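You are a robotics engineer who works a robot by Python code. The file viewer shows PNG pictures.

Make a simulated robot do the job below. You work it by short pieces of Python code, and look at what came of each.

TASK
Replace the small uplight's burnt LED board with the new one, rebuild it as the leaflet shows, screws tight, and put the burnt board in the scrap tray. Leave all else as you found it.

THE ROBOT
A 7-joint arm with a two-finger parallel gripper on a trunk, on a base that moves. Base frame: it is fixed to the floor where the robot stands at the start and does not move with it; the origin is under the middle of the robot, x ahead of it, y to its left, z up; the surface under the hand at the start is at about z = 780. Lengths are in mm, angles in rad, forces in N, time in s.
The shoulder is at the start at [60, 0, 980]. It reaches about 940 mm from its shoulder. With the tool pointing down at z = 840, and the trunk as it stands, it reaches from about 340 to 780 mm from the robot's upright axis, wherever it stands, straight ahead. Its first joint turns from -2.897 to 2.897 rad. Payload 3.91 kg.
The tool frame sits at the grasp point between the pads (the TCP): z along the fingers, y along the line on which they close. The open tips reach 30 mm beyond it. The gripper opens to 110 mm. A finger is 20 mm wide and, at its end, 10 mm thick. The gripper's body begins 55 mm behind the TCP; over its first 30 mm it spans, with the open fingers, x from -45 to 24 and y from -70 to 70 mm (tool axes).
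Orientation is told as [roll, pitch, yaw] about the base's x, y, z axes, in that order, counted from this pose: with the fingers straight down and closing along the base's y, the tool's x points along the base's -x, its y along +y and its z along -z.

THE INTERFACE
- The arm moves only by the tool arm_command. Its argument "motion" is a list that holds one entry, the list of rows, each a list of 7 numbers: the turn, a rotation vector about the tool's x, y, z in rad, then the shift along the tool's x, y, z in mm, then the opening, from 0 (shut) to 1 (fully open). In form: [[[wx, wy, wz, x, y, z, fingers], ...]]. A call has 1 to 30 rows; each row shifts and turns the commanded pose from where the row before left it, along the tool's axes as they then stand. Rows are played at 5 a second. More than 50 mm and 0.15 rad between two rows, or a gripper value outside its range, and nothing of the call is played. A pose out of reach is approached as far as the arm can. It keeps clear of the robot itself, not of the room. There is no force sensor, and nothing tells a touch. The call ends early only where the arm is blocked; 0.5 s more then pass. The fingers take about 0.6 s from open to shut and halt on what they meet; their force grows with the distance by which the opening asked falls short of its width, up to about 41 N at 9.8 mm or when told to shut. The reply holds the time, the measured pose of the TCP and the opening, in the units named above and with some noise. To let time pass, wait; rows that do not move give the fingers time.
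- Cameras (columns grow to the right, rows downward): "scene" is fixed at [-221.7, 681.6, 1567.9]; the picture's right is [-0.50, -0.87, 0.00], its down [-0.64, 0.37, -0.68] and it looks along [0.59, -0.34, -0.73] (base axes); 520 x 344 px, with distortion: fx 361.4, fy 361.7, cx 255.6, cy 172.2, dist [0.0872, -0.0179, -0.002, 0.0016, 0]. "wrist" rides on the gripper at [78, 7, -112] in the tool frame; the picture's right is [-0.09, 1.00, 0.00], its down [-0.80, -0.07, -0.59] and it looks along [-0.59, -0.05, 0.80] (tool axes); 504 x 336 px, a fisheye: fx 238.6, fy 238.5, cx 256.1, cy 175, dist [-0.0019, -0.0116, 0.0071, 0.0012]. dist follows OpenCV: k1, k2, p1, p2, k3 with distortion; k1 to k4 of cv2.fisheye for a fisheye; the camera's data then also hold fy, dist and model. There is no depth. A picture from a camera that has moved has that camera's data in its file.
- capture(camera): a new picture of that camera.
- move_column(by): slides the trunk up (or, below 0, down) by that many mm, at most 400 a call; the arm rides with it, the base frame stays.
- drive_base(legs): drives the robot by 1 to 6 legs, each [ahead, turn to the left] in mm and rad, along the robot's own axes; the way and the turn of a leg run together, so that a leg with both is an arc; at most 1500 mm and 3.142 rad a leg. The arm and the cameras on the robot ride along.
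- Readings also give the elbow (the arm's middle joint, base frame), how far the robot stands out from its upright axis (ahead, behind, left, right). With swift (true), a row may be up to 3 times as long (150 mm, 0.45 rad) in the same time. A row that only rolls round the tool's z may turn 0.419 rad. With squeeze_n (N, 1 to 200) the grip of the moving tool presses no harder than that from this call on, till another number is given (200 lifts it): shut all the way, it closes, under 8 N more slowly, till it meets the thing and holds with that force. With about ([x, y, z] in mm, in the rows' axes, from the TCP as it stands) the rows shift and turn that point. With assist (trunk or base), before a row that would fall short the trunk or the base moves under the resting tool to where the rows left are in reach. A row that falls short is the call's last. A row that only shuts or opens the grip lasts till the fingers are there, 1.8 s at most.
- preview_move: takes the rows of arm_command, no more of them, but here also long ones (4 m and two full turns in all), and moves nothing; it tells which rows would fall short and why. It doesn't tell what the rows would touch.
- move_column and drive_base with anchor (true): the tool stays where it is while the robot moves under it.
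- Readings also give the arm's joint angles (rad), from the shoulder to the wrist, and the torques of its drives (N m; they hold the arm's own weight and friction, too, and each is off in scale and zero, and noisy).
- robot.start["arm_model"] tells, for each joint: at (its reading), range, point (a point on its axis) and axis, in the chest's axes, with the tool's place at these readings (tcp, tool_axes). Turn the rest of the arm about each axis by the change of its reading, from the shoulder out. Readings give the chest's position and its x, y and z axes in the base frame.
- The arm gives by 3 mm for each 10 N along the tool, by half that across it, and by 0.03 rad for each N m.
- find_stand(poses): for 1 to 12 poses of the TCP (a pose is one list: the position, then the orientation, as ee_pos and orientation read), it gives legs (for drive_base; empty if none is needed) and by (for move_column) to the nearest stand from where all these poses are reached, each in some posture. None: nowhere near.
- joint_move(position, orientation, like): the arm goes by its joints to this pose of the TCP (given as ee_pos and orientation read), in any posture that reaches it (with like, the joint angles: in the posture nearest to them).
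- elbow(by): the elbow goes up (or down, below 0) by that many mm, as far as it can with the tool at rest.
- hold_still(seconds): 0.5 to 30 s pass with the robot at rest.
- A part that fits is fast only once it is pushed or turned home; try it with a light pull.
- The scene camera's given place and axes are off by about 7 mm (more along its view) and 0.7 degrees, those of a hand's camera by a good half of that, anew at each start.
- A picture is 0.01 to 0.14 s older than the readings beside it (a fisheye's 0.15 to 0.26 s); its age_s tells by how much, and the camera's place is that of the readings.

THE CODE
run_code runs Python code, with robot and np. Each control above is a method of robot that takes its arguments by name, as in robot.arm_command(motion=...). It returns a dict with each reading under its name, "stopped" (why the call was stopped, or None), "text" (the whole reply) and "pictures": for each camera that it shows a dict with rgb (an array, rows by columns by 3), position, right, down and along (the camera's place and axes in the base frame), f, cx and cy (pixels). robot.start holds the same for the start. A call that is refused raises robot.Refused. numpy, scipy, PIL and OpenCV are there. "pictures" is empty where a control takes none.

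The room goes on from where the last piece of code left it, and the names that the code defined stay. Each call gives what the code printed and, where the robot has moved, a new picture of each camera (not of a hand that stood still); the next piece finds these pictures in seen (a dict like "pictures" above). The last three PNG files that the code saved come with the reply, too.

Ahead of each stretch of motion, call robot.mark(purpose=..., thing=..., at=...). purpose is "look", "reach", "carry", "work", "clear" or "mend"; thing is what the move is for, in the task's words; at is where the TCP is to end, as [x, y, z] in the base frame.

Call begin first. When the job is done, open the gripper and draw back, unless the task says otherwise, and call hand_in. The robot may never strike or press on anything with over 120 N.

Request:
begin()

```text
The code runs in /workdir/runs/start0.
clock: 0.0
ee_pos: [325.9, 250.0, 1122.3]
orientation: [0.0, -0.001, -0.002]
opening: 110.2
joint angles: [-0.771, -0.058, -0.014, 1.834, 0.0, 1.365, 0.757]
joint torques: [0.05, -8.0, -0.07, -8.18, 0.13, 0.06, 0.03]
elbow: [71.4, 11.8, 1361.6]
trunk travel left (down, up): [-425.0, 185.0]
robot x, y, heading: [-1.0, 3.0, 0.001]
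stands out: [381.0, 250.0, 321.0, 258.0]
chest position: [-0.7, 0.7, 979.2]
chest axes: [[1.0, 0.0, 0.0], [0.0, 1.0, -0.0001], [0.0, 0.0001, 1.0]]
at 0 s; pictures: scene, wrist
```

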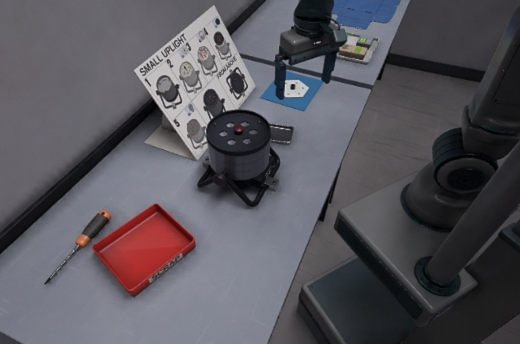

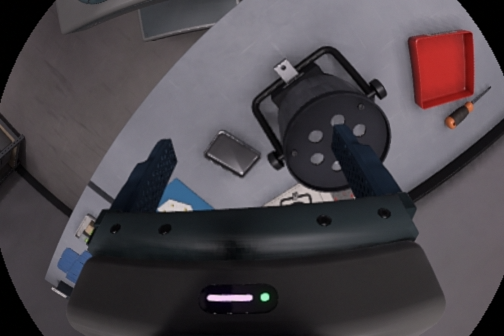

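```python
from PIL import Image
import cv2, json
print({k:(v if k not in('pictures',) else None) for k,v in robot.start.items()})
P=robot.start['pictures']
for k,v in P.items():
    print(k,{kk:vv for kk,vv in v.items() if kk!='rgb'})
def save(rgb,name,box=None,s=3):
    im=Image.fromarray(np.asarray(rgb).astype(np.uint8))
    if box: im=im.crop(box)
    im=im.resize((int(im.width*s),int(im.height*s)),Image.LANCZOS)
    im.save(name)
save(P['scene']['rgb'],'a.png',None,3)
save(P['scene']['rgb'],'b.png',(125,0,275,165),8)
save(P['wrist']['rgb'],'c.png',None,3)
```

```text
{'stopped': None, 'text': 'clock: 0.0\nee_pos: [325.9, 250.0, 1122.3]\norientation: [0.0, -0.001, -0.002]\nopening: 110.2\njoint angles: [-0.771, -0.058, -0.014, 1.834, 0.0, 1.365, 0.757]\njoint torques: [0.05, -8.0, -0.07, -8.18, 0.13, 0.06, 0.03]\nelbow: [71.4, 11.8, 1361.6]\ntrunk travel left (down, up): [-425.0, 185.0]\nrobot x, y, heading: [-1.0, 3.0, 0.001]\nstands out: [381.0, 250.0, 321.0, 258.0]\nchest position: [-0.7, 0.7, 979.2]\nchest axes: [[1.0, 0.0, 0.0], [0.0, 1.0, -0.0001], [0.0, 0.0001, 1.0]]', 'clock': 0.0, 'ee_pos': [325.9, 250.0, 1122.3], 'orientation': [0.0, -0.001, -0.002], 'opening': 110.2, 'joint angles': [-0.771, -0.058, -0.014, 1.834, 0.0, 1.365, 0.757], 'joint torques': [0.05, -8.0, -0.07, -8.18, 0.13, 0.06, 0.03], 'elbow': [71.4, 11.8, 1361.6], 'trunk travel left (down, up)': [-425.0, 185.0], 'robot x, y, heading': [-1.0, 3.0, 0.001], 'stands out': [381.0, 250.0, 321.0, 258.0], 'chest position': [-0.7, 0.7, 979.2], 'chest axes': [[1.0, 0.0, 0.0], [0.0, 1.0, -0.0001], [0.0, 0.0001, 1.0]], 'pictures': None, 'arm_model': {'at': [-0.77091, -0.05794, -0.01414, 1.83504, -0.00087, 1.3645, 0.75712], 'range': [[-2.86234, 2.86234], [-1.46608, 2.05949], [-2.56563, 2.56563], [0.03491, 2.56563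], [-2.86234, 2.86234], [-2.00713, 2.00713], [-3.00197, 3.00197]], 'point': [[60.0, -0.1, -159.9], [60.0, -0.1, 0.1], [55.3, -4.8, 113.9], [71.6, 10.4, 381.6], [157.0, 91.0, 395.7], [326.3, 251.0, 346.9], [326.3, 251.0, 276.9]], 'axis': [[0.0, 0.0001, -1.0], [-0.6968, 0.7173, 0.0001], [-0.0415, -0.0405, 0.9983], [-0.6867, 0.727, 0.0009], [0.7114, 0.6722, -0.2048], [-0.6868, 0.7269, 0.0001], [-0.0001, 0.0001, -1.0]], 'slides': [False, False, False, False, False, False, False], 'tcp': [326.3, 251.0, 141.9], 'tool_axes': [[-1.0, 0.0, 0.0001], [0.0, 1.0, 0.0001], [-0.0001, 0.0001, -1.0]]}}
scene {'position': array([-221.7,  681.6, 1567.9]), 'right': array([-0.4991, -0.8665,  0.    ]), 'down': array([-0.6368,  0.3668, -0.6781]), 'along': array([ 0.5876, -0.3385, -0.7349]), 'f': 361.4, 'cx': 255.6, 'cy': 172.2, 'fy': 361.7, 'dist': array([ 0.0872, -0.0179, -0.002 ,  0.0016,  0.    ]), 'model': 'radial', 'age_s': 0.09}
wrist {'position': array([ 247. ,  257.8, 1234. ]), 'right': array([ 8.690e-02,  9.962e-01, -1.000e-04]), 'down': array([ 0.8009, -0.0697,  0.5947]), 'along': array([ 0.5925, -0.0519, -0.8039]), 'f': 238.6, 'cx': 256.1, 'cy': 175.0, 'fy': 238.5, 'dist': array([-0.0019, -0.0116,  0.0071,  0.0012]), 'model': 'fisheye', 'age_s': 0.23}
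at 0 s; pictures: a.png, b.png, c.png
```

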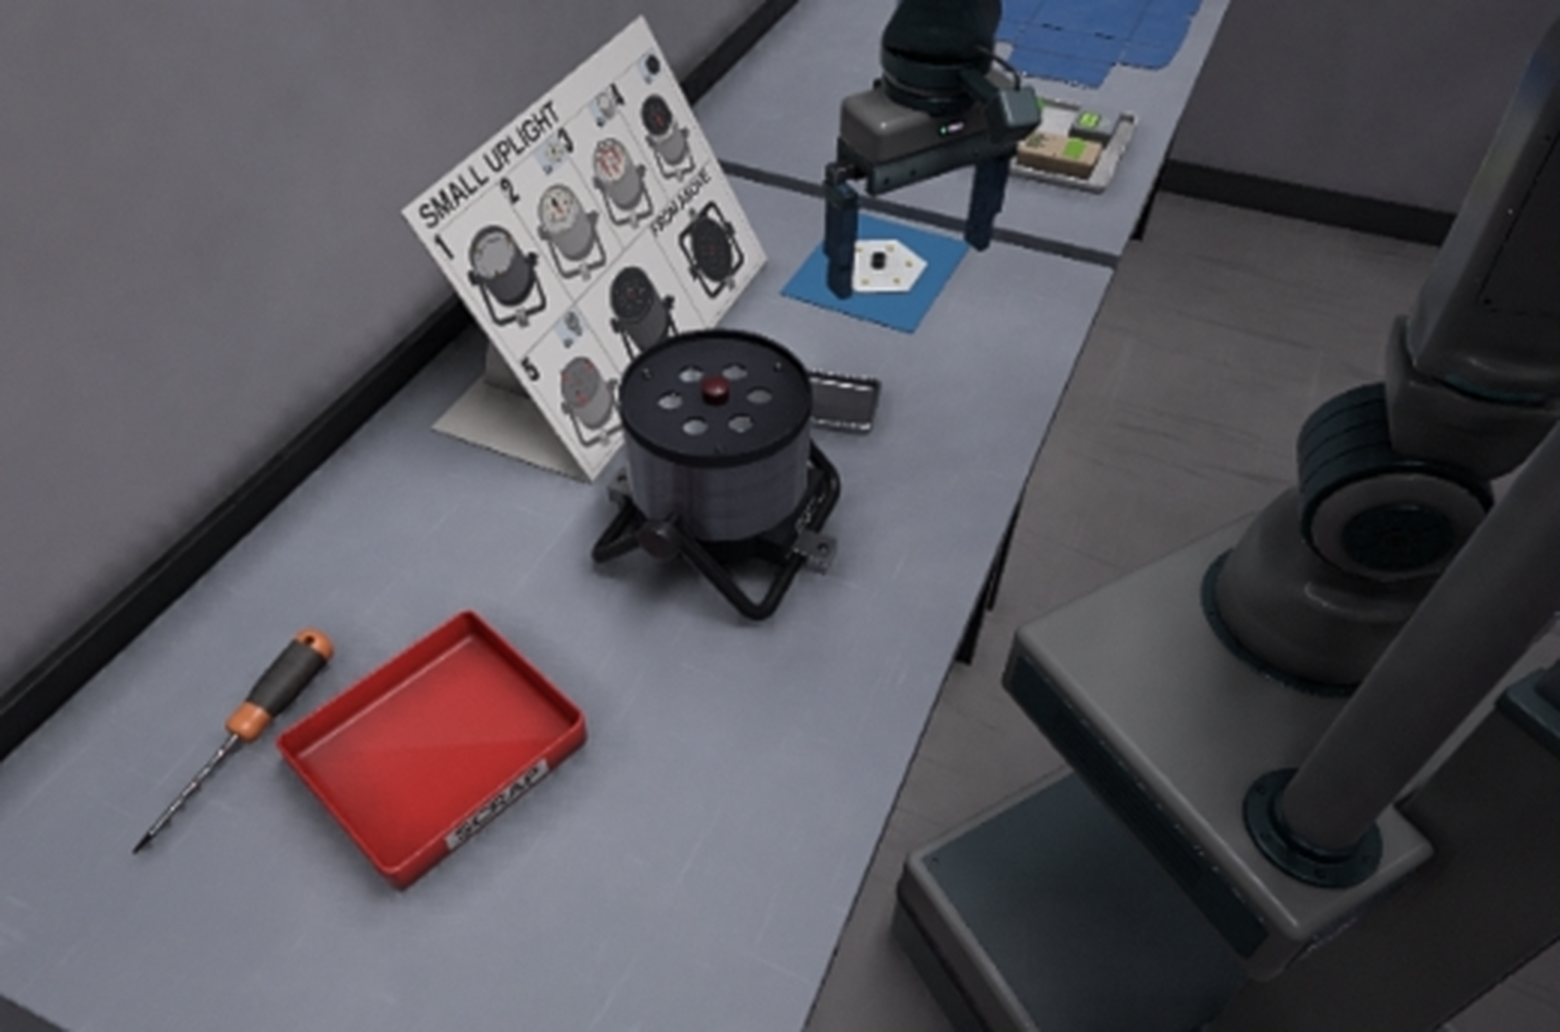

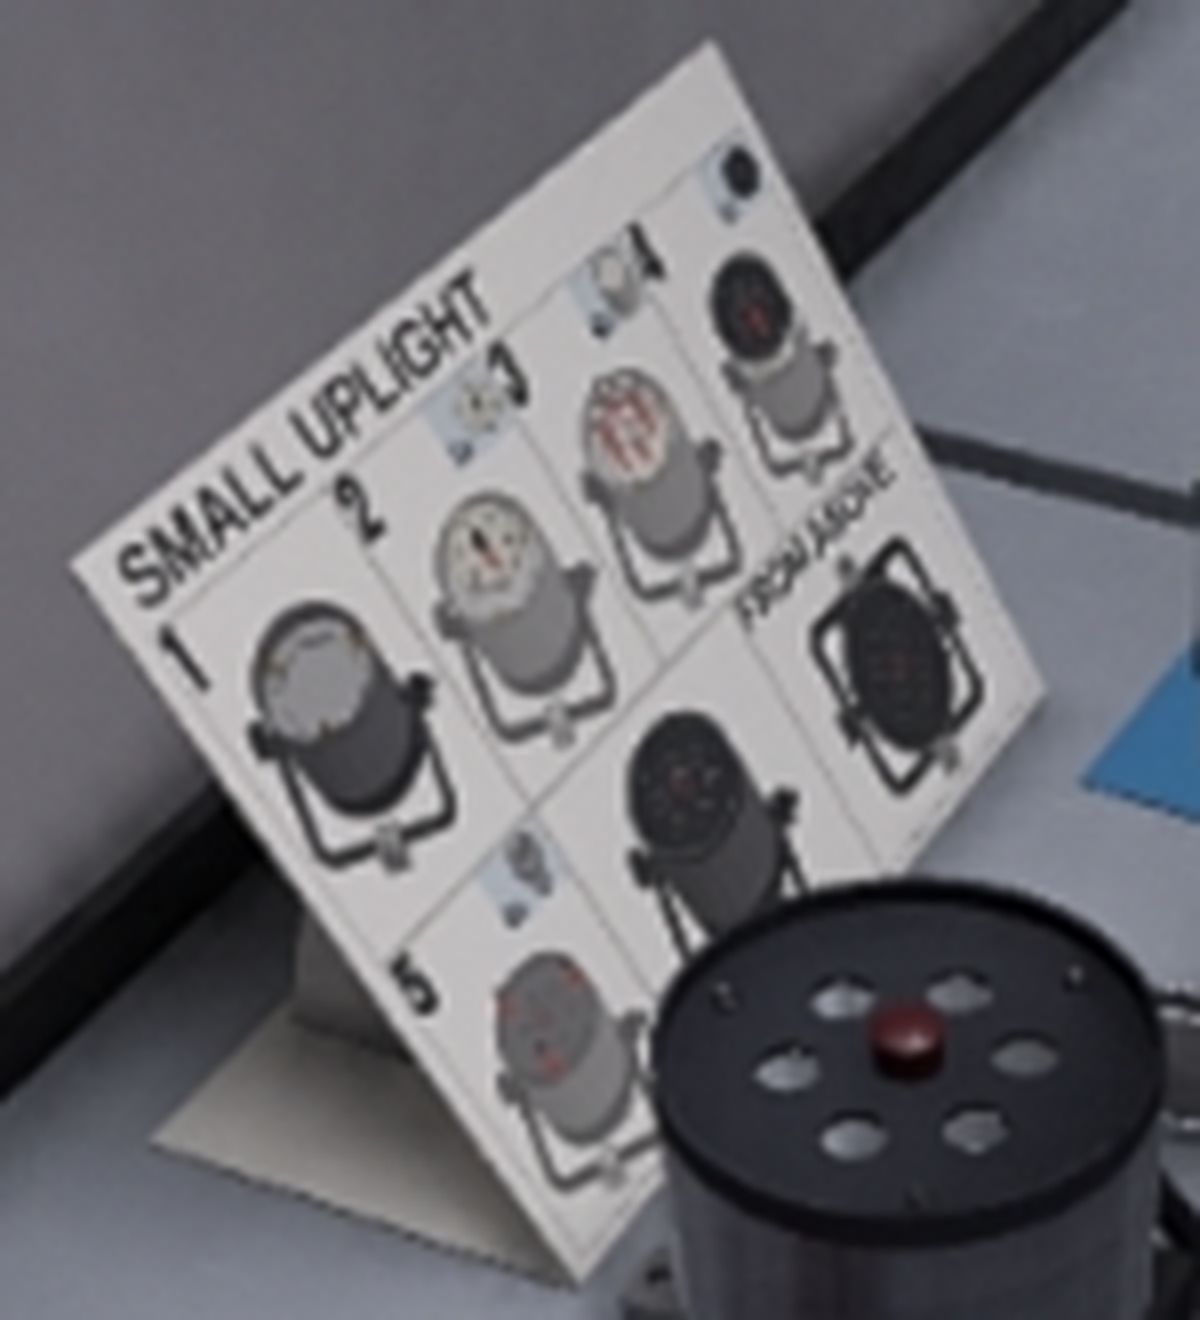

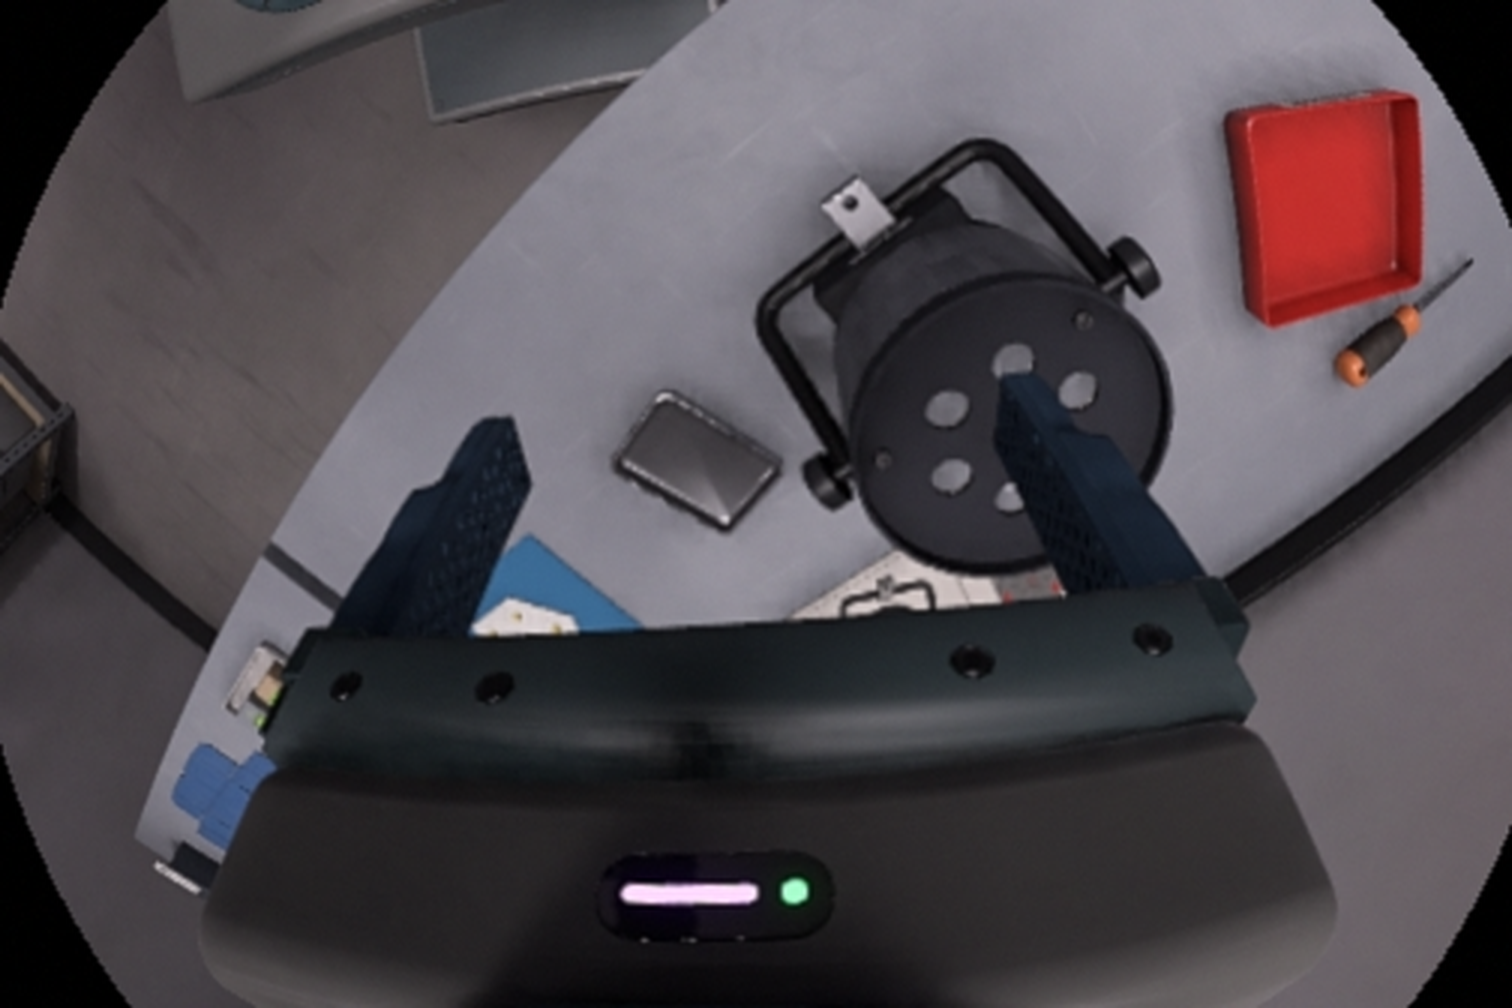

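```python
from scipy.spatial.transform import Rotation as Rot
np.set_printoptions(precision=2,suppress=True,linewidth=150)
def camR(c): return np.array([c['right'],c['down'],c['along']],float)
def Kmat(c): return np.array([[c['f'],0,c['cx']],[0,c['fy'],c['cy']],[0,0,1.]])
def proj(c,X):
    X=np.atleast_2d(np.asarray(X,float)); Y=(X-c['position'])@camR(c).T
    d=np.asarray(c['dist'],float)
    if c['model']=='fisheye':
        r=np.hypot(Y[:,0],Y[:,1]); th=np.arctan2(r,Y[:,2])
        td=th*(1+d[0]*th**2+d[1]*th**4+d[2]*th**6+d[3]*th**8)
        s=td/np.maximum(r,1e-9)
        return np.c_[c['f']*Y[:,0]*s+c['cx'],c['fy']*Y[:,1]*s+c['cy']]
    x=Y[:,0]/Y[:,2];y=Y[:,1]/Y[:,2];r2=x*x+y*y
    k=1+d[0]*r2+d[1]*r2**2+d[4]*r2**3
    xd=x*k+2*d[2]*x*y+d[3]*(r2+2*x*x); yd=y*k+d[2]*(r2+2*y*y)+2*d[3]*x*y
    return np.c_[c['f']*xd+c['cx'],c['fy']*yd+c['cy']]
def rays(c,uv):
    uv=np.atleast_2d(np.asarray(uv,float)); d=np.asarray(c['dist'],float)
    if c['model']=='fisheye':
        x=(uv[:,0]-c['cx'])/c['f'];y=(uv[:,1]-c['cy'])/c['fy'];td=np.hypot(x,y);th=td.copy()
        for _ in range(20): th=td/(1+d[0]*th**2+d[1]*th**4+d[2]*th**6+d[3]*th**8)
        s=np.sin(th)/np.maximum(td,1e-9); v=np.c_[x*s,y*s,np.cos(th)]
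    else:
        p=cv2.undistortPoints(uv.reshape(-1,1,2),Kmat(c),d).reshape(-1,2); v=np.c_[p,np.ones(len(p))]
    v=v@camR(c); return v/np.linalg.norm(v,axis=1,keepdims=True)
def onz(c,uv,z):
    v=rays(c,uv); t=(z-c['position'][2])/v[:,2]; return (c['position']+v*t[:,None]).squeeze()
def tri(obs):
    A=np.zeros((3,3));b=np.zeros(3)
    for c,uv in obs:
        v=rays(c,uv)[0];M=np.eye(3)-np.outer(v,v);A+=M;b+=M@c['position']
    X=np.linalg.solve(A,b)
    return X,[float(np.round(np.linalg.norm(np.cross(X-c['position'],rays(c,uv)[0])),2)) for c,uv in obs]
def cap(cam,n=1):
    L=[robot.capture(camera=cam) for _ in range(n)]
    cs=[r['pictures'][cam] for r in L]
    c=dict(cs[-1]); c['rgb']=np.mean([x['rgb'].astype(float) for x in cs],0)
    for k in('position','right','down','along'): c[k]=np.mean([x[k] for x in cs],0)
    if 'ee_pos' in L[-1]:
        c['ee']=np.mean([r['ee_pos'] for r in L],0); c['ori']=np.mean([r['orientation'] for r in L],0); c['opening']=L[-1]['opening']
    return c
r=robot.capture(camera='scene'); print(r['text'], r.keys())
S0=cap('scene',12); W0=cap('wrist',12)
print(robot.capture(camera='scene')['text'])
def planeview(c,o,ex,ey,w,h,res,gain=1.0,gamma=1.0):
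    u,v=np.meshgrid(np.arange(int(w/res))*res,np.arange(int(h/res))*res)
    X=np.asarray(o,float)+u.reshape(-1,1)*np.asarray(ex,float)+v.reshape(-1,1)*np.asarray(ey,float)
    p=proj(c,X).astype(np.float32)
    im=cv2.remap(np.asarray(c['rgb'],np.float32),p[:,0].reshape(u.shape),p[:,1].reshape(u.shape),cv2.INTER_CUBIC)
    return np.clip(255*(np.clip(im*gain,0,255)/255)**gamma,0,255).astype(np.uint8)
s3=lambda *a:(np.array(a,float)+0.5)/3-0.5
for n,(a,b) in {'screw1':((718,450),(1084,320)),'screw2':((778,367),(883,459)),'hole':((759,396),(947,408)),'hole2':((694,427),(1078,389)),'sdtip':((135,852),(1471,261)),'sdend':((318,634),(1350,378)),'tabhole':((821,549),(849,203)),'blue':((913,332),(528,534))}.items():
    print(n,tri([(S0,s3(*a)),(W0,s3(*b))]))
src=np.float32([[70/8+125,568/8],[712/8+125,38/8],[1048/8+125,692/8],[580/8+125,1283/8]])-0.5
H=cv2.getPerspectiveTransform(src,np.float32([[0,0],[1400,0],[1400,1000],[0,1000]]))
Image.fromarray(np.clip(cv2.warpPerspective(S0['rgb'].astype(np.float32),H,(1400,1000),flags=cv2.INTER_LANCZOS4),0,255).astype(np.uint8)).save('a.png')
save(np.clip(255*(S0['rgb']/255)**0.6,0,255),'b.png',(185,60,335,215),8)
```

```text
taken dict_keys(['stopped', 'text', 'taken', 'pictures'])
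taken
screw1 (array([360.  , 391.81, 944.85]), [2.57, 2.57])
screw2 (array([425.5 , 296.87, 947.58]), [1.73, 1.73])
hole (array([403.23, 328.24, 943.43]), [2.56, 2.56])
hole2 (array([397.47, 394.73, 941.4 ]), [3.04, 3.04])
sdtip (array([345.12, 900.71, 775.76]), [6.02, 6.02])
sdend (array([461.34, 732.64, 799.44]), [5.34, 5.34])
tabhole (array([334.36, 300.49, 794.49]), [2.6, 2.6])
blue (array([562.82,  36.81, 794.74]), [1.05, 1.05])
at 0 s; pictures: a.png, b.png
```

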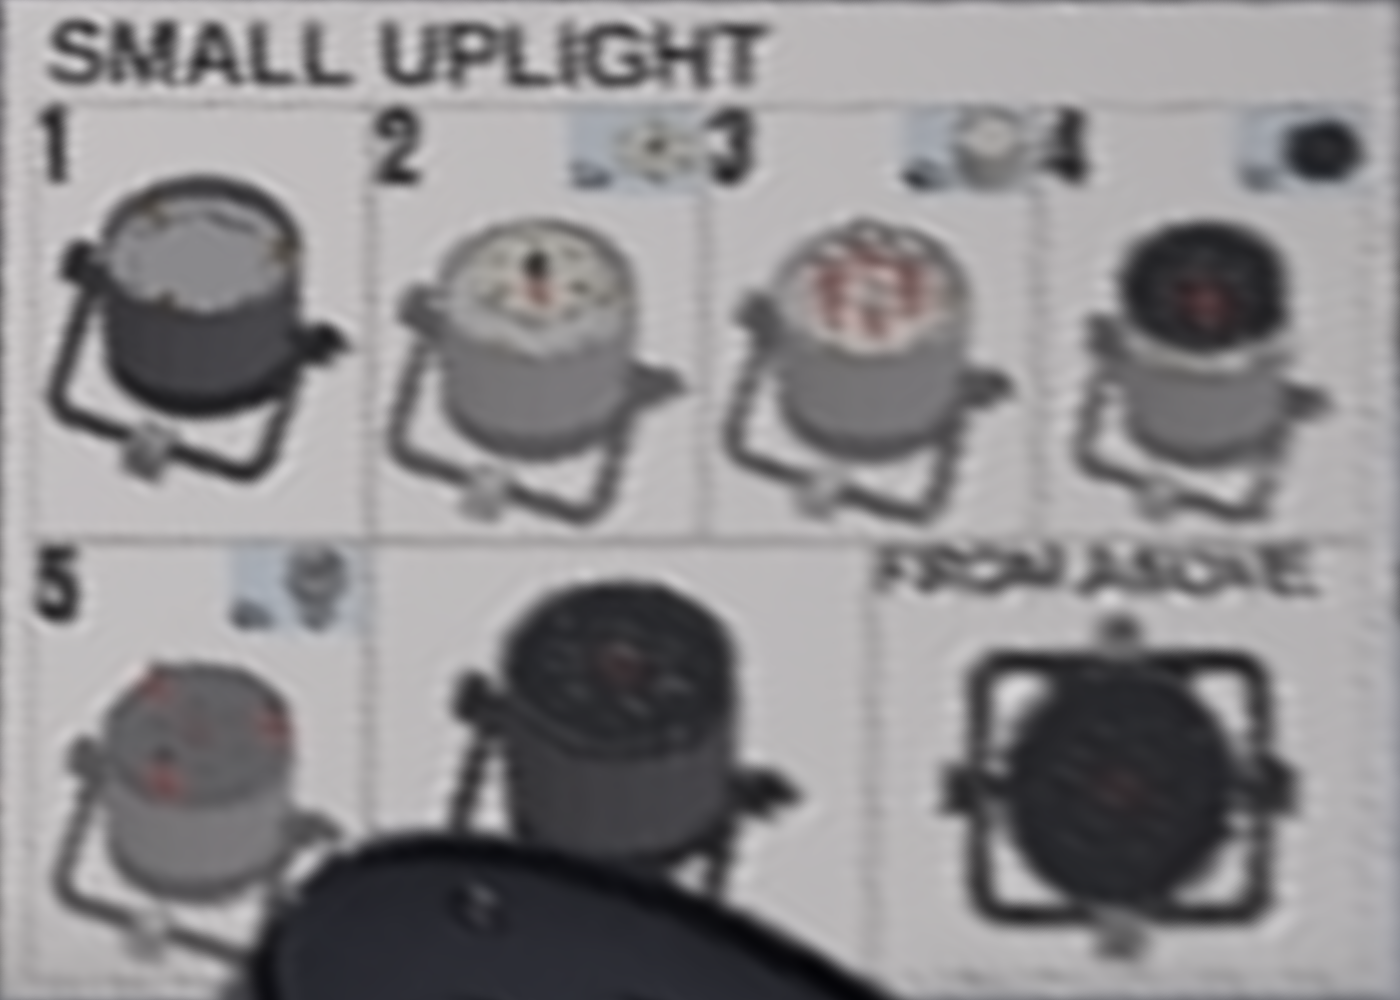

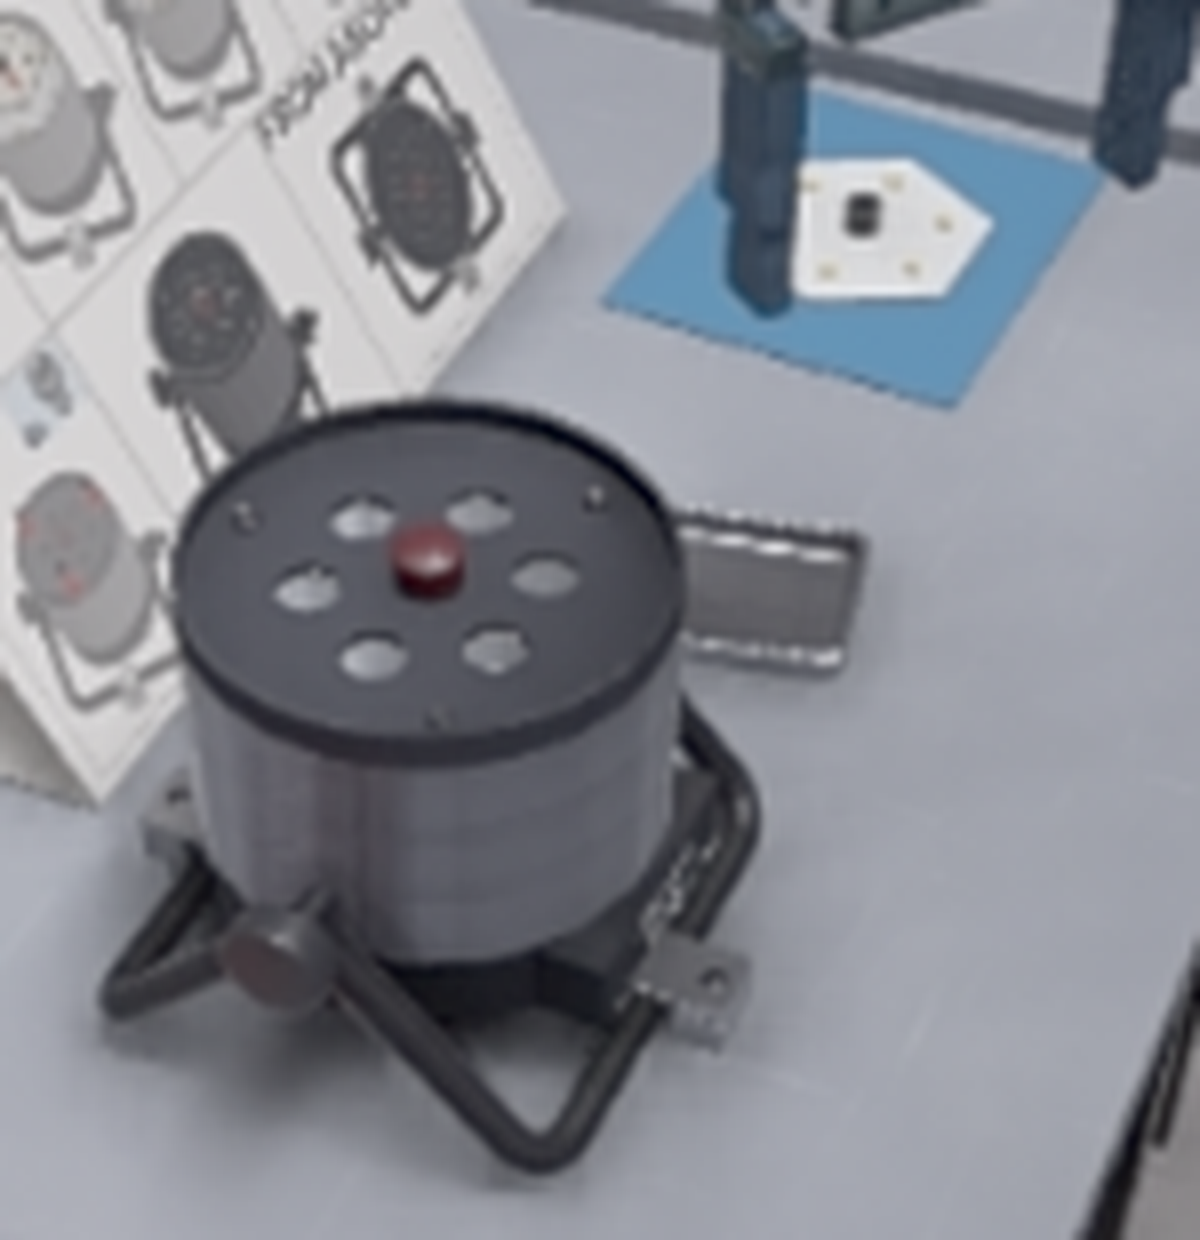

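```python
from PIL import ImageDraw
def topview(c,x0,x1,y0,y1,z,res,grid=50,gain=1,gamma=1,name=None,pts=None):
    # picture: up=+x, left=+y
    im=Image.fromarray(planeview(c,[x1,y1,z],[0,-1,0],[-1,0,0],y1-y0,x1-x0,res,gain,gamma))
    d=ImageDraw.Draw(im)
    if grid:
        for x in np.arange(np.ceil(x0/grid)*grid,x1,grid):
            d.line([(0,(x1-x)/res),(8,(x1-x)/res)],fill=(255,255,0)); d.text((10,(x1-x)/res-5),'%g'%x,fill=(255,255,0))
            for y in np.arange(np.ceil(y0/grid)*grid,y1,grid):
                u,v=(y1-y)/res,(x1-x)/res; d.line([(u-2,v),(u+2,v)],fill=(0,255,255)); d.line([(u,v-2),(u,v+2)],fill=(0,255,255))
        for y in np.arange(np.ceil(y0/grid)*grid,y1,grid):
            d.text(((y1-y)/res-8,2),'%g'%y,fill=(255,255,0))
    if pts is not None:
        for p in pts:
            u,v=(y1-p[1])/res,(x1-p[0])/res; d.ellipse([u-2,v-2,u+2,v+2],outline=(255,0,0))
    if name: im.save(name)
    return im
topview(S0,-50,950,-250,1100,780,1.0,100,gamma=0.8,name='a.png')
topview(W0,-50,950,-250,1100,780,1.0,100,gamma=0.8,name='b.png')
for n,p in {'leaf bl':(590,481),'leaf br':(768,260),'foot':(432,430)}.items(): print(n,onz(S0,s3(*p),780))
```

```text
leaf bl [542.51 450.38 780.  ]
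leaf br [789.42  98.99 780.  ]
foot [694.9  564.22 780.  ]
at 0 s; pictures: a.png, b.png
```

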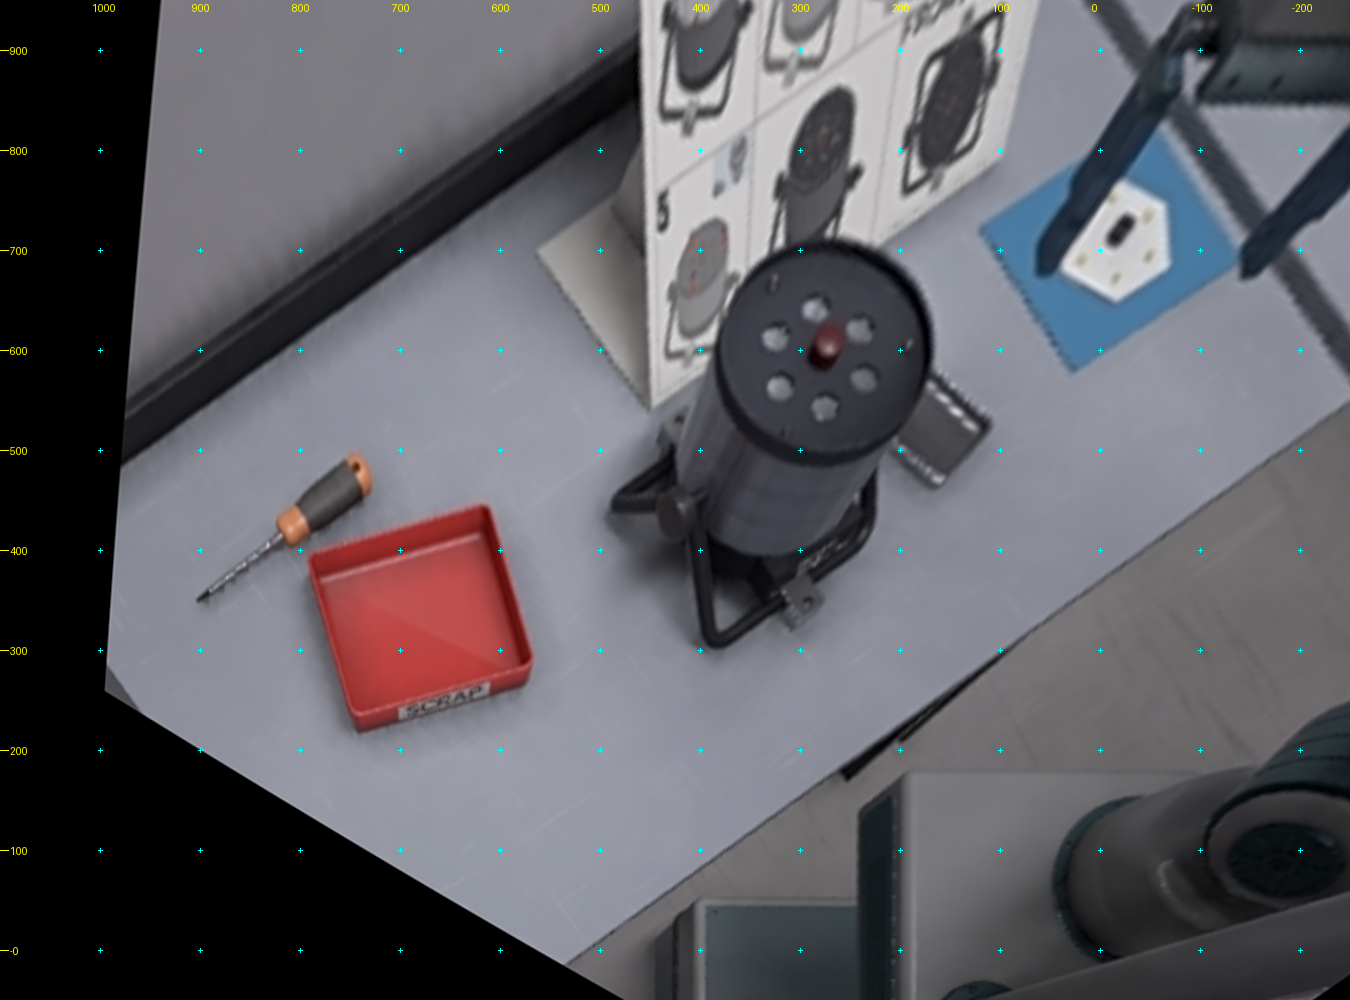

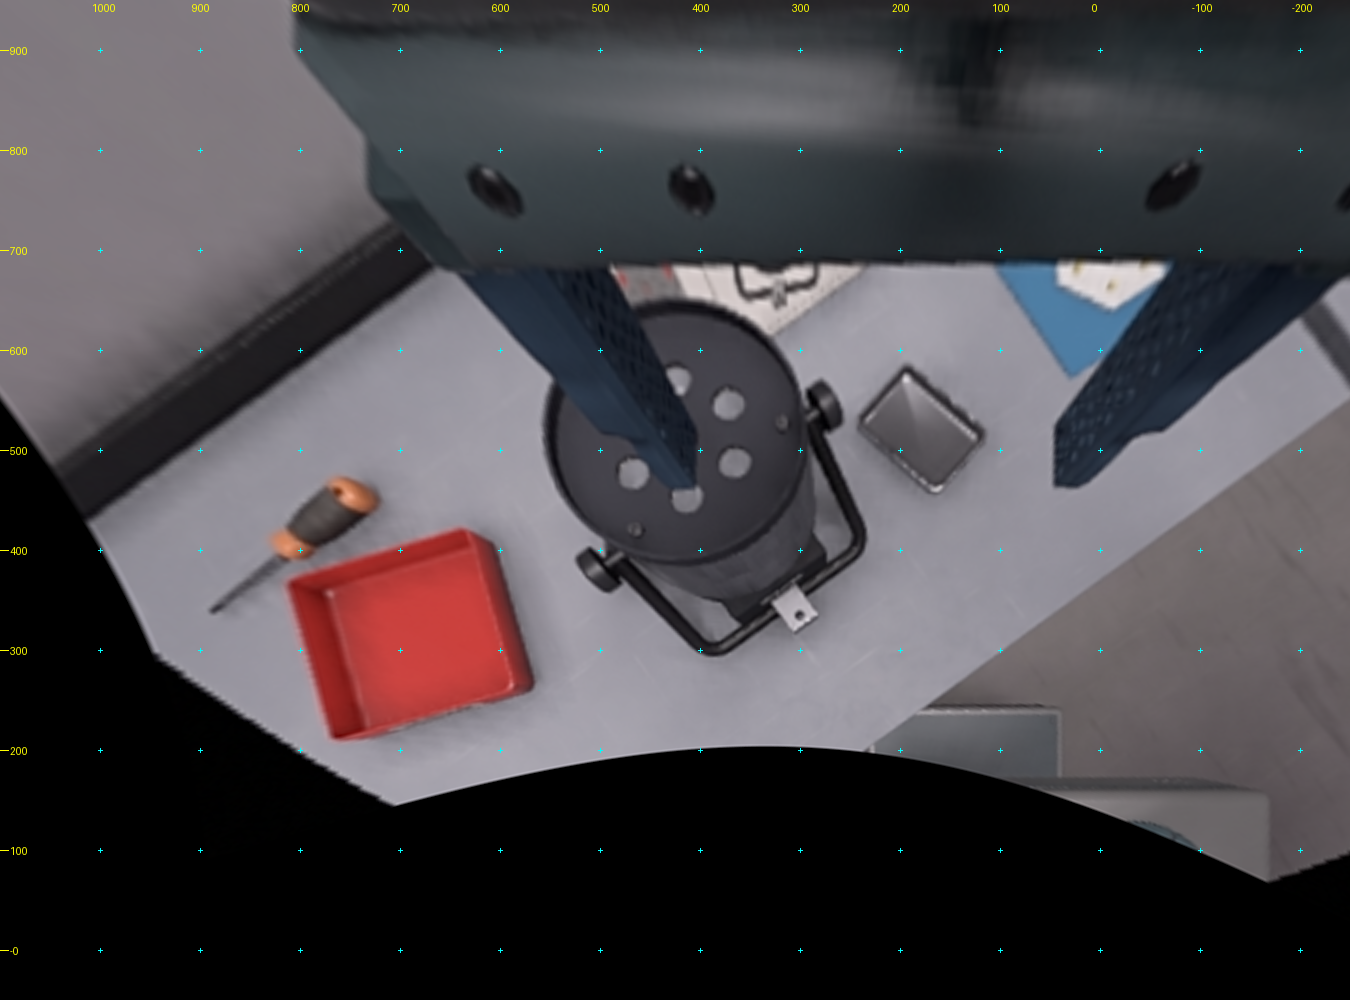

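```python
AM=robot.start['arm_model']
Q0=np.array(AM['at']);PT=np.array(AM['point']);AX=np.array(AM['axis']);AX/=np.linalg.norm(AX,axis=1,keepdims=True);RNG=np.array(AM['range'])
R0=np.diag([-1.,1,-1])
def fk(q,chest=np.array([0,0,980.]),Rc=np.eye(3)):
    R=np.eye(3);t=np.zeros(3);pts=[];axs=[]
    for i in range(7):
        pts.append(R@PT[i]+t);axs.append(R@AX[i])
        Ri=Rot.from_rotvec(AX[i]*(q[i]-Q0[i])).as_matrix();ti=PT[i]-Ri@PT[i]
        t=R@ti+t;R=R@Ri
    p=R@np.array(AM['tcp'])+t
    return Rc@p+chest,Rc@R@R0,np.array(pts)@Rc.T+chest,np.array(axs)@Rc.T
def ori2R(o): return Rot.from_euler('xyz',o).as_matrix()@R0
def R2ori(R): return Rot.from_matrix(R@R0).as_euler('xyz')
def ik(p,R,q,chest,Rc,it=60,qn=None):
    q=np.array(q,float)
    for _ in range(it):
        pc,Rr,pts,axs=fk(q,chest,Rc)
        e=np.r_[(p-pc)/300,Rot.from_matrix(R@Rr.T).as_rotvec()]
        J=np.vstack([np.cross(axs,pc-pts).T/300,axs.T])
        Jp=J.T@np.linalg.inv(J@J.T+1e-4*np.eye(6))
        dq=Jp@e
        if qn is not None: dq+=(np.eye(7)-Jp@J)@(np.array([0,0,qn-q[2],0,0,0,0]))*0.5
        q=np.clip(q+dq*min(1,0.3/max(1e-9,np.abs(dq).max())),RNG[:,0],RNG[:,1])
    return q,np.linalg.norm(e)*300
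U=np.array([0.578,-0.816,0]);N=np.array([0.816,0.578,0]);Z=np.array([0,0,1.])
un=lambda p:np.array([p@U,p@N,p[2]])
def UN(u,n,z): return u*U+n*N+z*Z
print('shelf corner',tri([(S0,s3(1018,630)),(W0,s3(187,100))]))
print('base corner',tri([(S0,s3(908,860)),(W0,s3(716,10))]))
print('base corner R',onz(W0,s3(432,122),250))
for p in [(965,660),(990,608),(1137,238)]: print('leg',un(onz(S0,s3(*p),0)))
for p in [(805,1030),(960,630),(1112,268)]: print('edge',un(onz(S0,s3(*p),780)))
for p in [(0,760),(440,340)]: print('back',un(onz(S0,s3(*p),780)))
# leaflet plane by PnP-like fit
from scipy.optimize import least_squares
bl=onz(S0,src[3],780);br=onz(S0,src[2],780);e=(br-bl)/np.linalg.norm(br-bl);nn=np.array([-e[1],e[0],0])
f=lambda x:(proj(S0,[bl+x[0]*nn+x[1]*Z,br+x[0]*nn+x[1]*Z])-src[:2]).ravel()
s=least_squares(f,[100,250]);print(s.x,s.fun,un(bl),un(br))
for n,p in {'sd end':(318,634),'sd neck':(238,735)}.items(): print(n,onz(S0,s3(*p),795),un(onz(S0,s3(*p),795)))
save(np.clip(255*(S0['rgb']/255)**0.7,0,255),'a.png',(35,200,125,295),12)
save(np.clip(255*(W0['rgb']/255)**0.6,0,255),'b.png',(240,35,504,200),5)
save(np.clip(255*(S0['rgb']/255)**0.5,0,255),'c.png',(250,30,520,344),4)
```

```text
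shelf corner (array([166.27, 163.93, 958.19]), [126.23, 126.23])
base corner (array([180.33, 227.43, 351.31]), [28.27, 28.27])
base corner R [ 233.18 -213.26  250.  ]
leg [466.23 363.88   0.  ]
leg [595.44 357.88   0.  ]
leg [1889.71  373.99    0.  ]
edge [-444.66  295.9   780.  ]
edge [-76.65 302.86 780.  ]
edge [532.54 307.29 780.  ]
back [-518.77  962.04  780.  ]
back [ 69.96 976.55 780.  ]
[152.86 266.74] [ 0.01 -0.58  0.06  0.63] [-52.62 701.45 780.  ] [377.21 702.86 780.  ]
sd end [472.2  734.73 795.  ] [-326.61  809.99  795.  ]
sd neck [402.62 814.48 795.  ] [-431.9  799.3  795. ]
at 0 s; pictures: a.png, b.png, c.png
```

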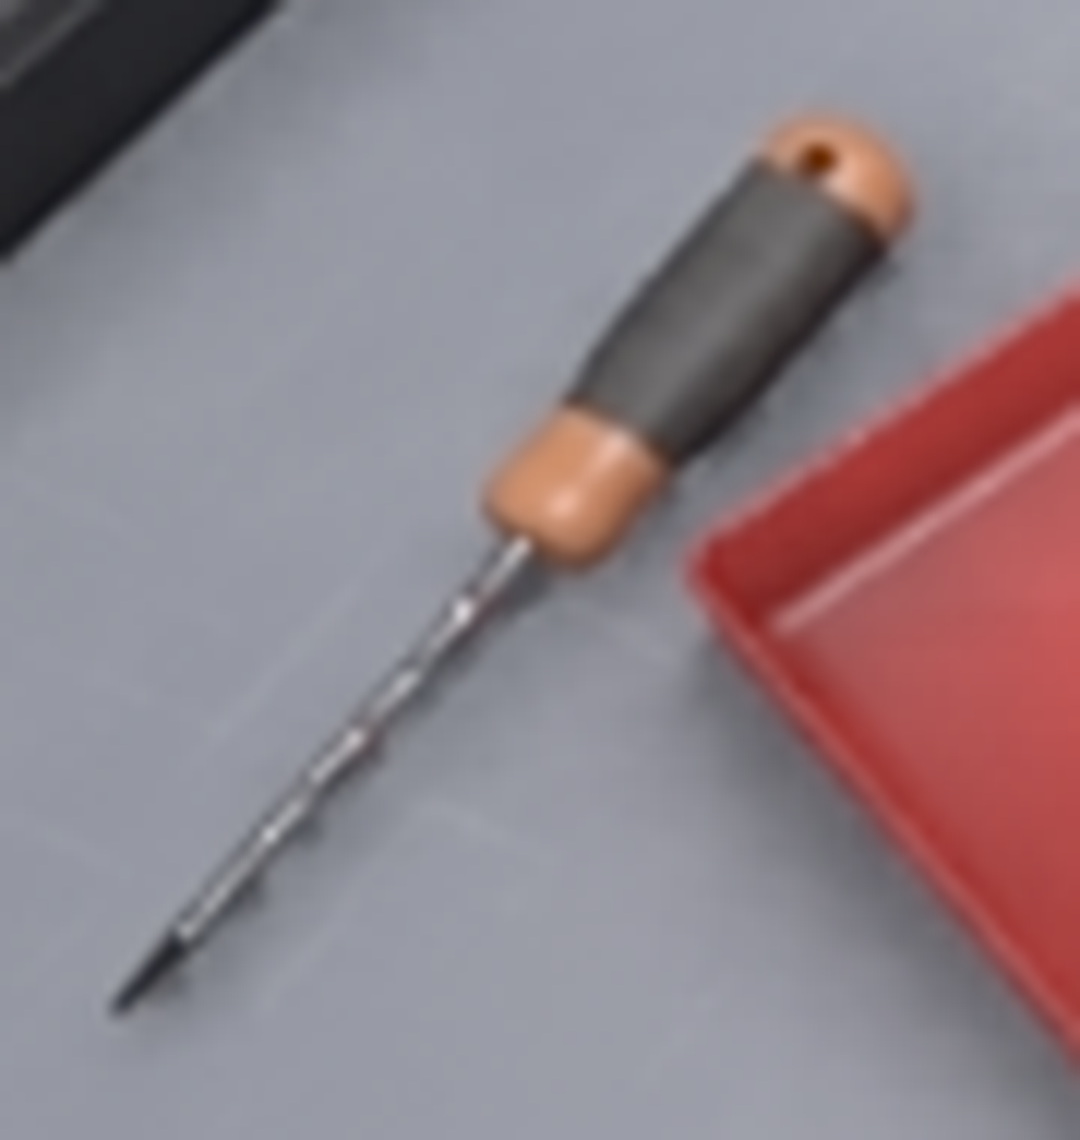

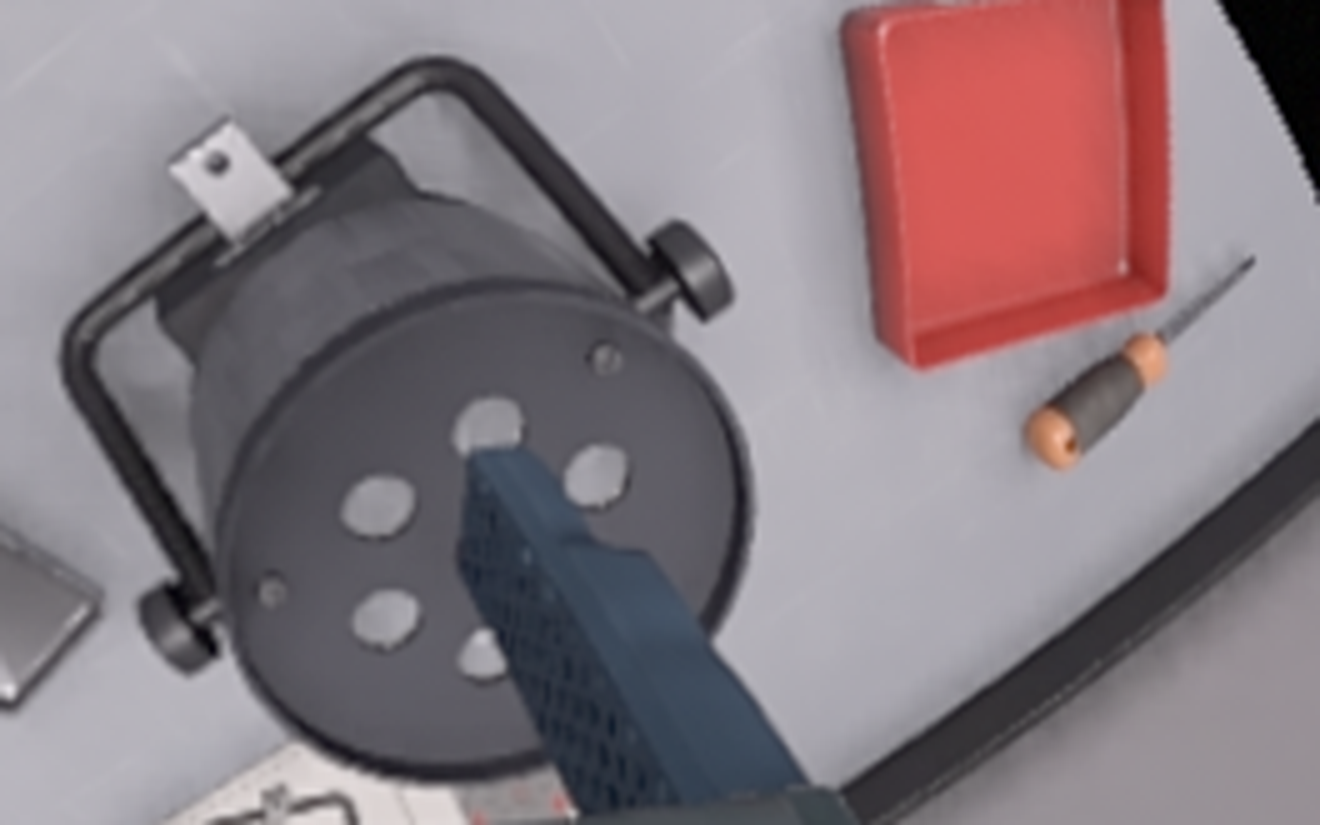

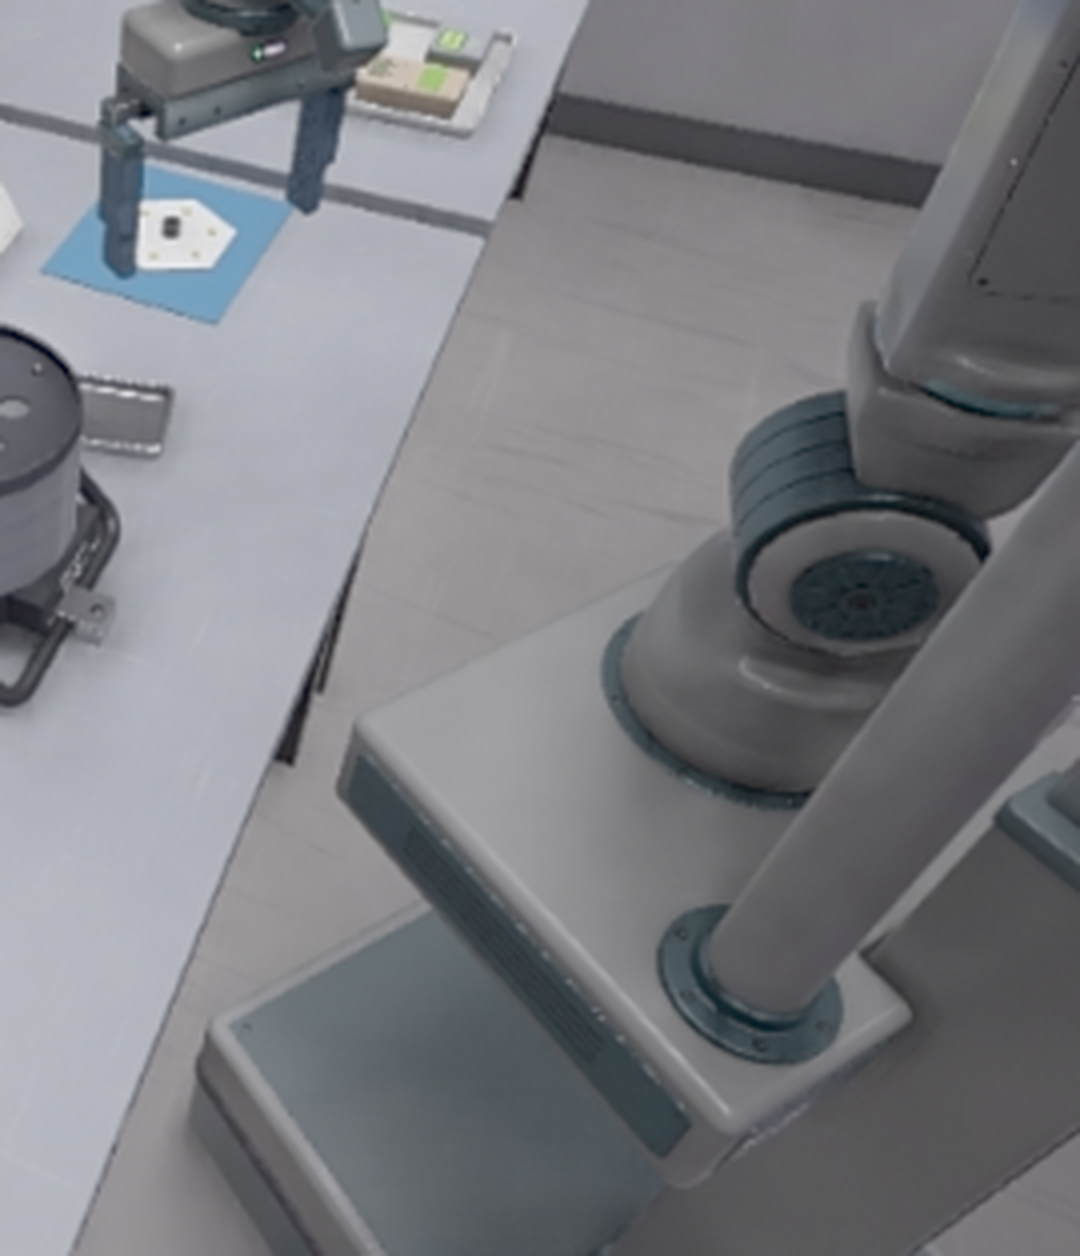

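```python
def Rz(a): return Rot.from_rotvec([0,0,a]).as_matrix()
def frame(x,z):
    z=np.array(z,float);z/=np.linalg.norm(z);x=np.array(x,float);x-=z*(x@z);x/=np.linalg.norm(x);return np.c_[x,np.cross(z,x),z]
print('shelf',onz(S0,s3(1018,630),820),onz(W0,s3(187,100),820),onz(S0,s3(1300,935),820),'pole',onz(S0,s3(1312,830),820))
LC=np.array([423,358,955.])
def seg(a,b,n=15): return a+(b-a)*np.linspace(0,1,n)[:,None]
def dlamp(P):
    r=np.hypot(P[:,0]-LC[0],P[:,1]-LC[1]); return np.hypot(np.maximum(r-88,0),np.maximum(P[:,2]-960,0)).min()
def dleaf(P):
    u=P@U;n=P@N;z=P[:,2];t=np.clip(((n-702)*153+(z-780)*267)/(153**2+267**2),0,1)
    return np.sqrt(np.maximum(np.maximum(-53-u,u-377),0)**2+(n-702-153*t)**2+(z-780-267*t)**2).min()
def armclear(q,ch,Rc):
    p,R,pts,_=fk(q,ch,Rc);P=np.vstack([seg(pts[1],pts[3]),seg(pts[3],pts[4]),seg(pts[4],pts[5]),seg(pts[5],pts[6])]);return round(dlamp(P)),round(dleaf(P))
d=np.array([-0.655,0.755,0]);al=np.radians(25)
Rg=frame(Z,d*np.cos(al)-Z*np.sin(al));G=np.array([432,778,796.]);Pg=G-Rg[:,2]*20
for (bx,by,h,tz) in [(66,132,1.1,1100),(66,132,0.8,1100),(50,150,1.25,1100),(100,100,0.78,1100),(174,84,0.9,1100)]:
    ch=np.array([bx,by,tz]);Rc=Rz(h)
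    print('stand',bx,by,h,tz,'shoulder',un(ch+Rc@[60,0,0]))
    for qn in(-0.4,0,0.4):
        q,e=ik(Pg,Rg,[0,1,0,1,1,1,0],ch,Rc,qn=qn);print('  grasp',q,round(e,1),armclear(q,ch,Rc),un(fk(q,ch,Rc)[2][3]))
    q,e=ik(np.array([700,-15,810.]),ori2R([0,0,0]),[1,1,0,1,0,1,0],ch,Rc,qn=0);print('  board',q,round(e,1))
print(robot.find_stand(poses=[list(Pg)+list(R2ori(Rg)),[700,-15,810,0,0,0],[423,358,950,0,0,0.6],[360,392,1120,0,0,0.6]])['text'])
```

```text
shelf [156.95 217.52 820.  ] [ 162.6 -128.4  820. ] [-137.3   217.29  820.  ] pole [-88.58 149.31 820.  ]
stand 66 132 1.1 1100 shoulder [ -97.47  183.27 1100.  ]
  grasp [ 0.16  1.45 -0.4   1.    1.66  1.44  0.77] 0.0 (135, 134) [-203.75  549.79 1113.15]
  grasp [ 0.35  1.41 -0.    1.    1.29  1.23  0.79] 0.0 (121, 124) [-147.51  561.04 1124.68]
  grasp [0.54 1.45 0.4  1.   0.88 1.05 0.9 ] 0.0 (100, 108) [ -90.29  564.85 1113.11]
  board [ 1.42  1.13 -0.    1.2  -0.    0.81 -0.32] 0.0
stand 66 132 0.8 1100 shoulder [ -80.52  189.14 1100.  ]
  grasp [-0.17  1.44 -0.4   1.02  1.68  1.42  0.77] 0.0 (134, 133) [-198.2   552.   1116.29]
  grasp [0.02 1.4  0.   1.02 1.31 1.21 0.79] 0.0 (122, 123) [-140.85  565.13 1128.11]
  grasp [0.22 1.44 0.4  1.02 0.9  1.02 0.89] 0.0 (103, 106) [ -82.28  570.63 1116.26]
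  board [ 1.11  1.09  0.    1.3  -0.    0.76 -0.31] 0.0
stand 50 150 1.25 1100 shoulder [-129.03  175.85 1100.  ]
  grasp [ 0.37  1.46 -0.4   0.97  1.62  1.47  0.77] 0.0 (137, 135) [-215.14  547.77 1109.23]
  grasp [ 0.55  1.42 -0.    0.97  1.25  1.27  0.8 ] 0.0 (121, 126) [-160.24  555.91 1120.4 ]
  grasp [0.74 1.46 0.4  0.97 0.84 1.09 0.91] 0.0 (99, 112) [-104.76  556.86 1109.19]
  board [ 1.59  1.21 -0.    1.02 -0.    0.91 -0.34] 0.0
stand 100 100 0.78 1100 shoulder [ -33.58  198.6  1100.  ]
  grasp [-0.26  1.44 -0.4   1.02  1.73  1.37  0.79] 0.0 (128, 131) [-178.05  551.63 1116.38]
  grasp [-0.07  1.4   0.    1.02  1.36  1.16  0.8 ] 0.0 (119, 120) [-121.79  569.01 1128.2 ]
  grasp [0.12 1.44 0.4  1.02 0.96 0.97 0.89] 0.0 (103, 101) [ -63.76  578.88 1116.34]
  board [ 1.05  1.    0.    1.5  -0.    0.64 -0.27] 0.0
stand 174 84 0.9 1100 shoulder [  15.23  248.14 1100.  ]
  grasp [-0.28  1.36 -0.4   1.22  1.82  1.33  0.7 ] 0.0 (142, 131) [-173.54  577.11 1143.76]
  grasp [-0.05  1.32  0.    1.22  1.49  1.08  0.67] 0.0 (138, 116) [-107.44  605.04 1157.98]
  grasp [0.18 1.37 0.4  1.22 1.11 0.85 0.75] 0.0 (127, 92) [ -38.16  623.69 1143.71]
  board [ 1.19  0.89  0.    1.79 -0.    0.47 -0.29] 0.0
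legs: [[0.0, 0.785], [212.1, 0.0], [0.0, -0.785]]
by: -100.0
at 0 s; pictures: scene, wrist
```

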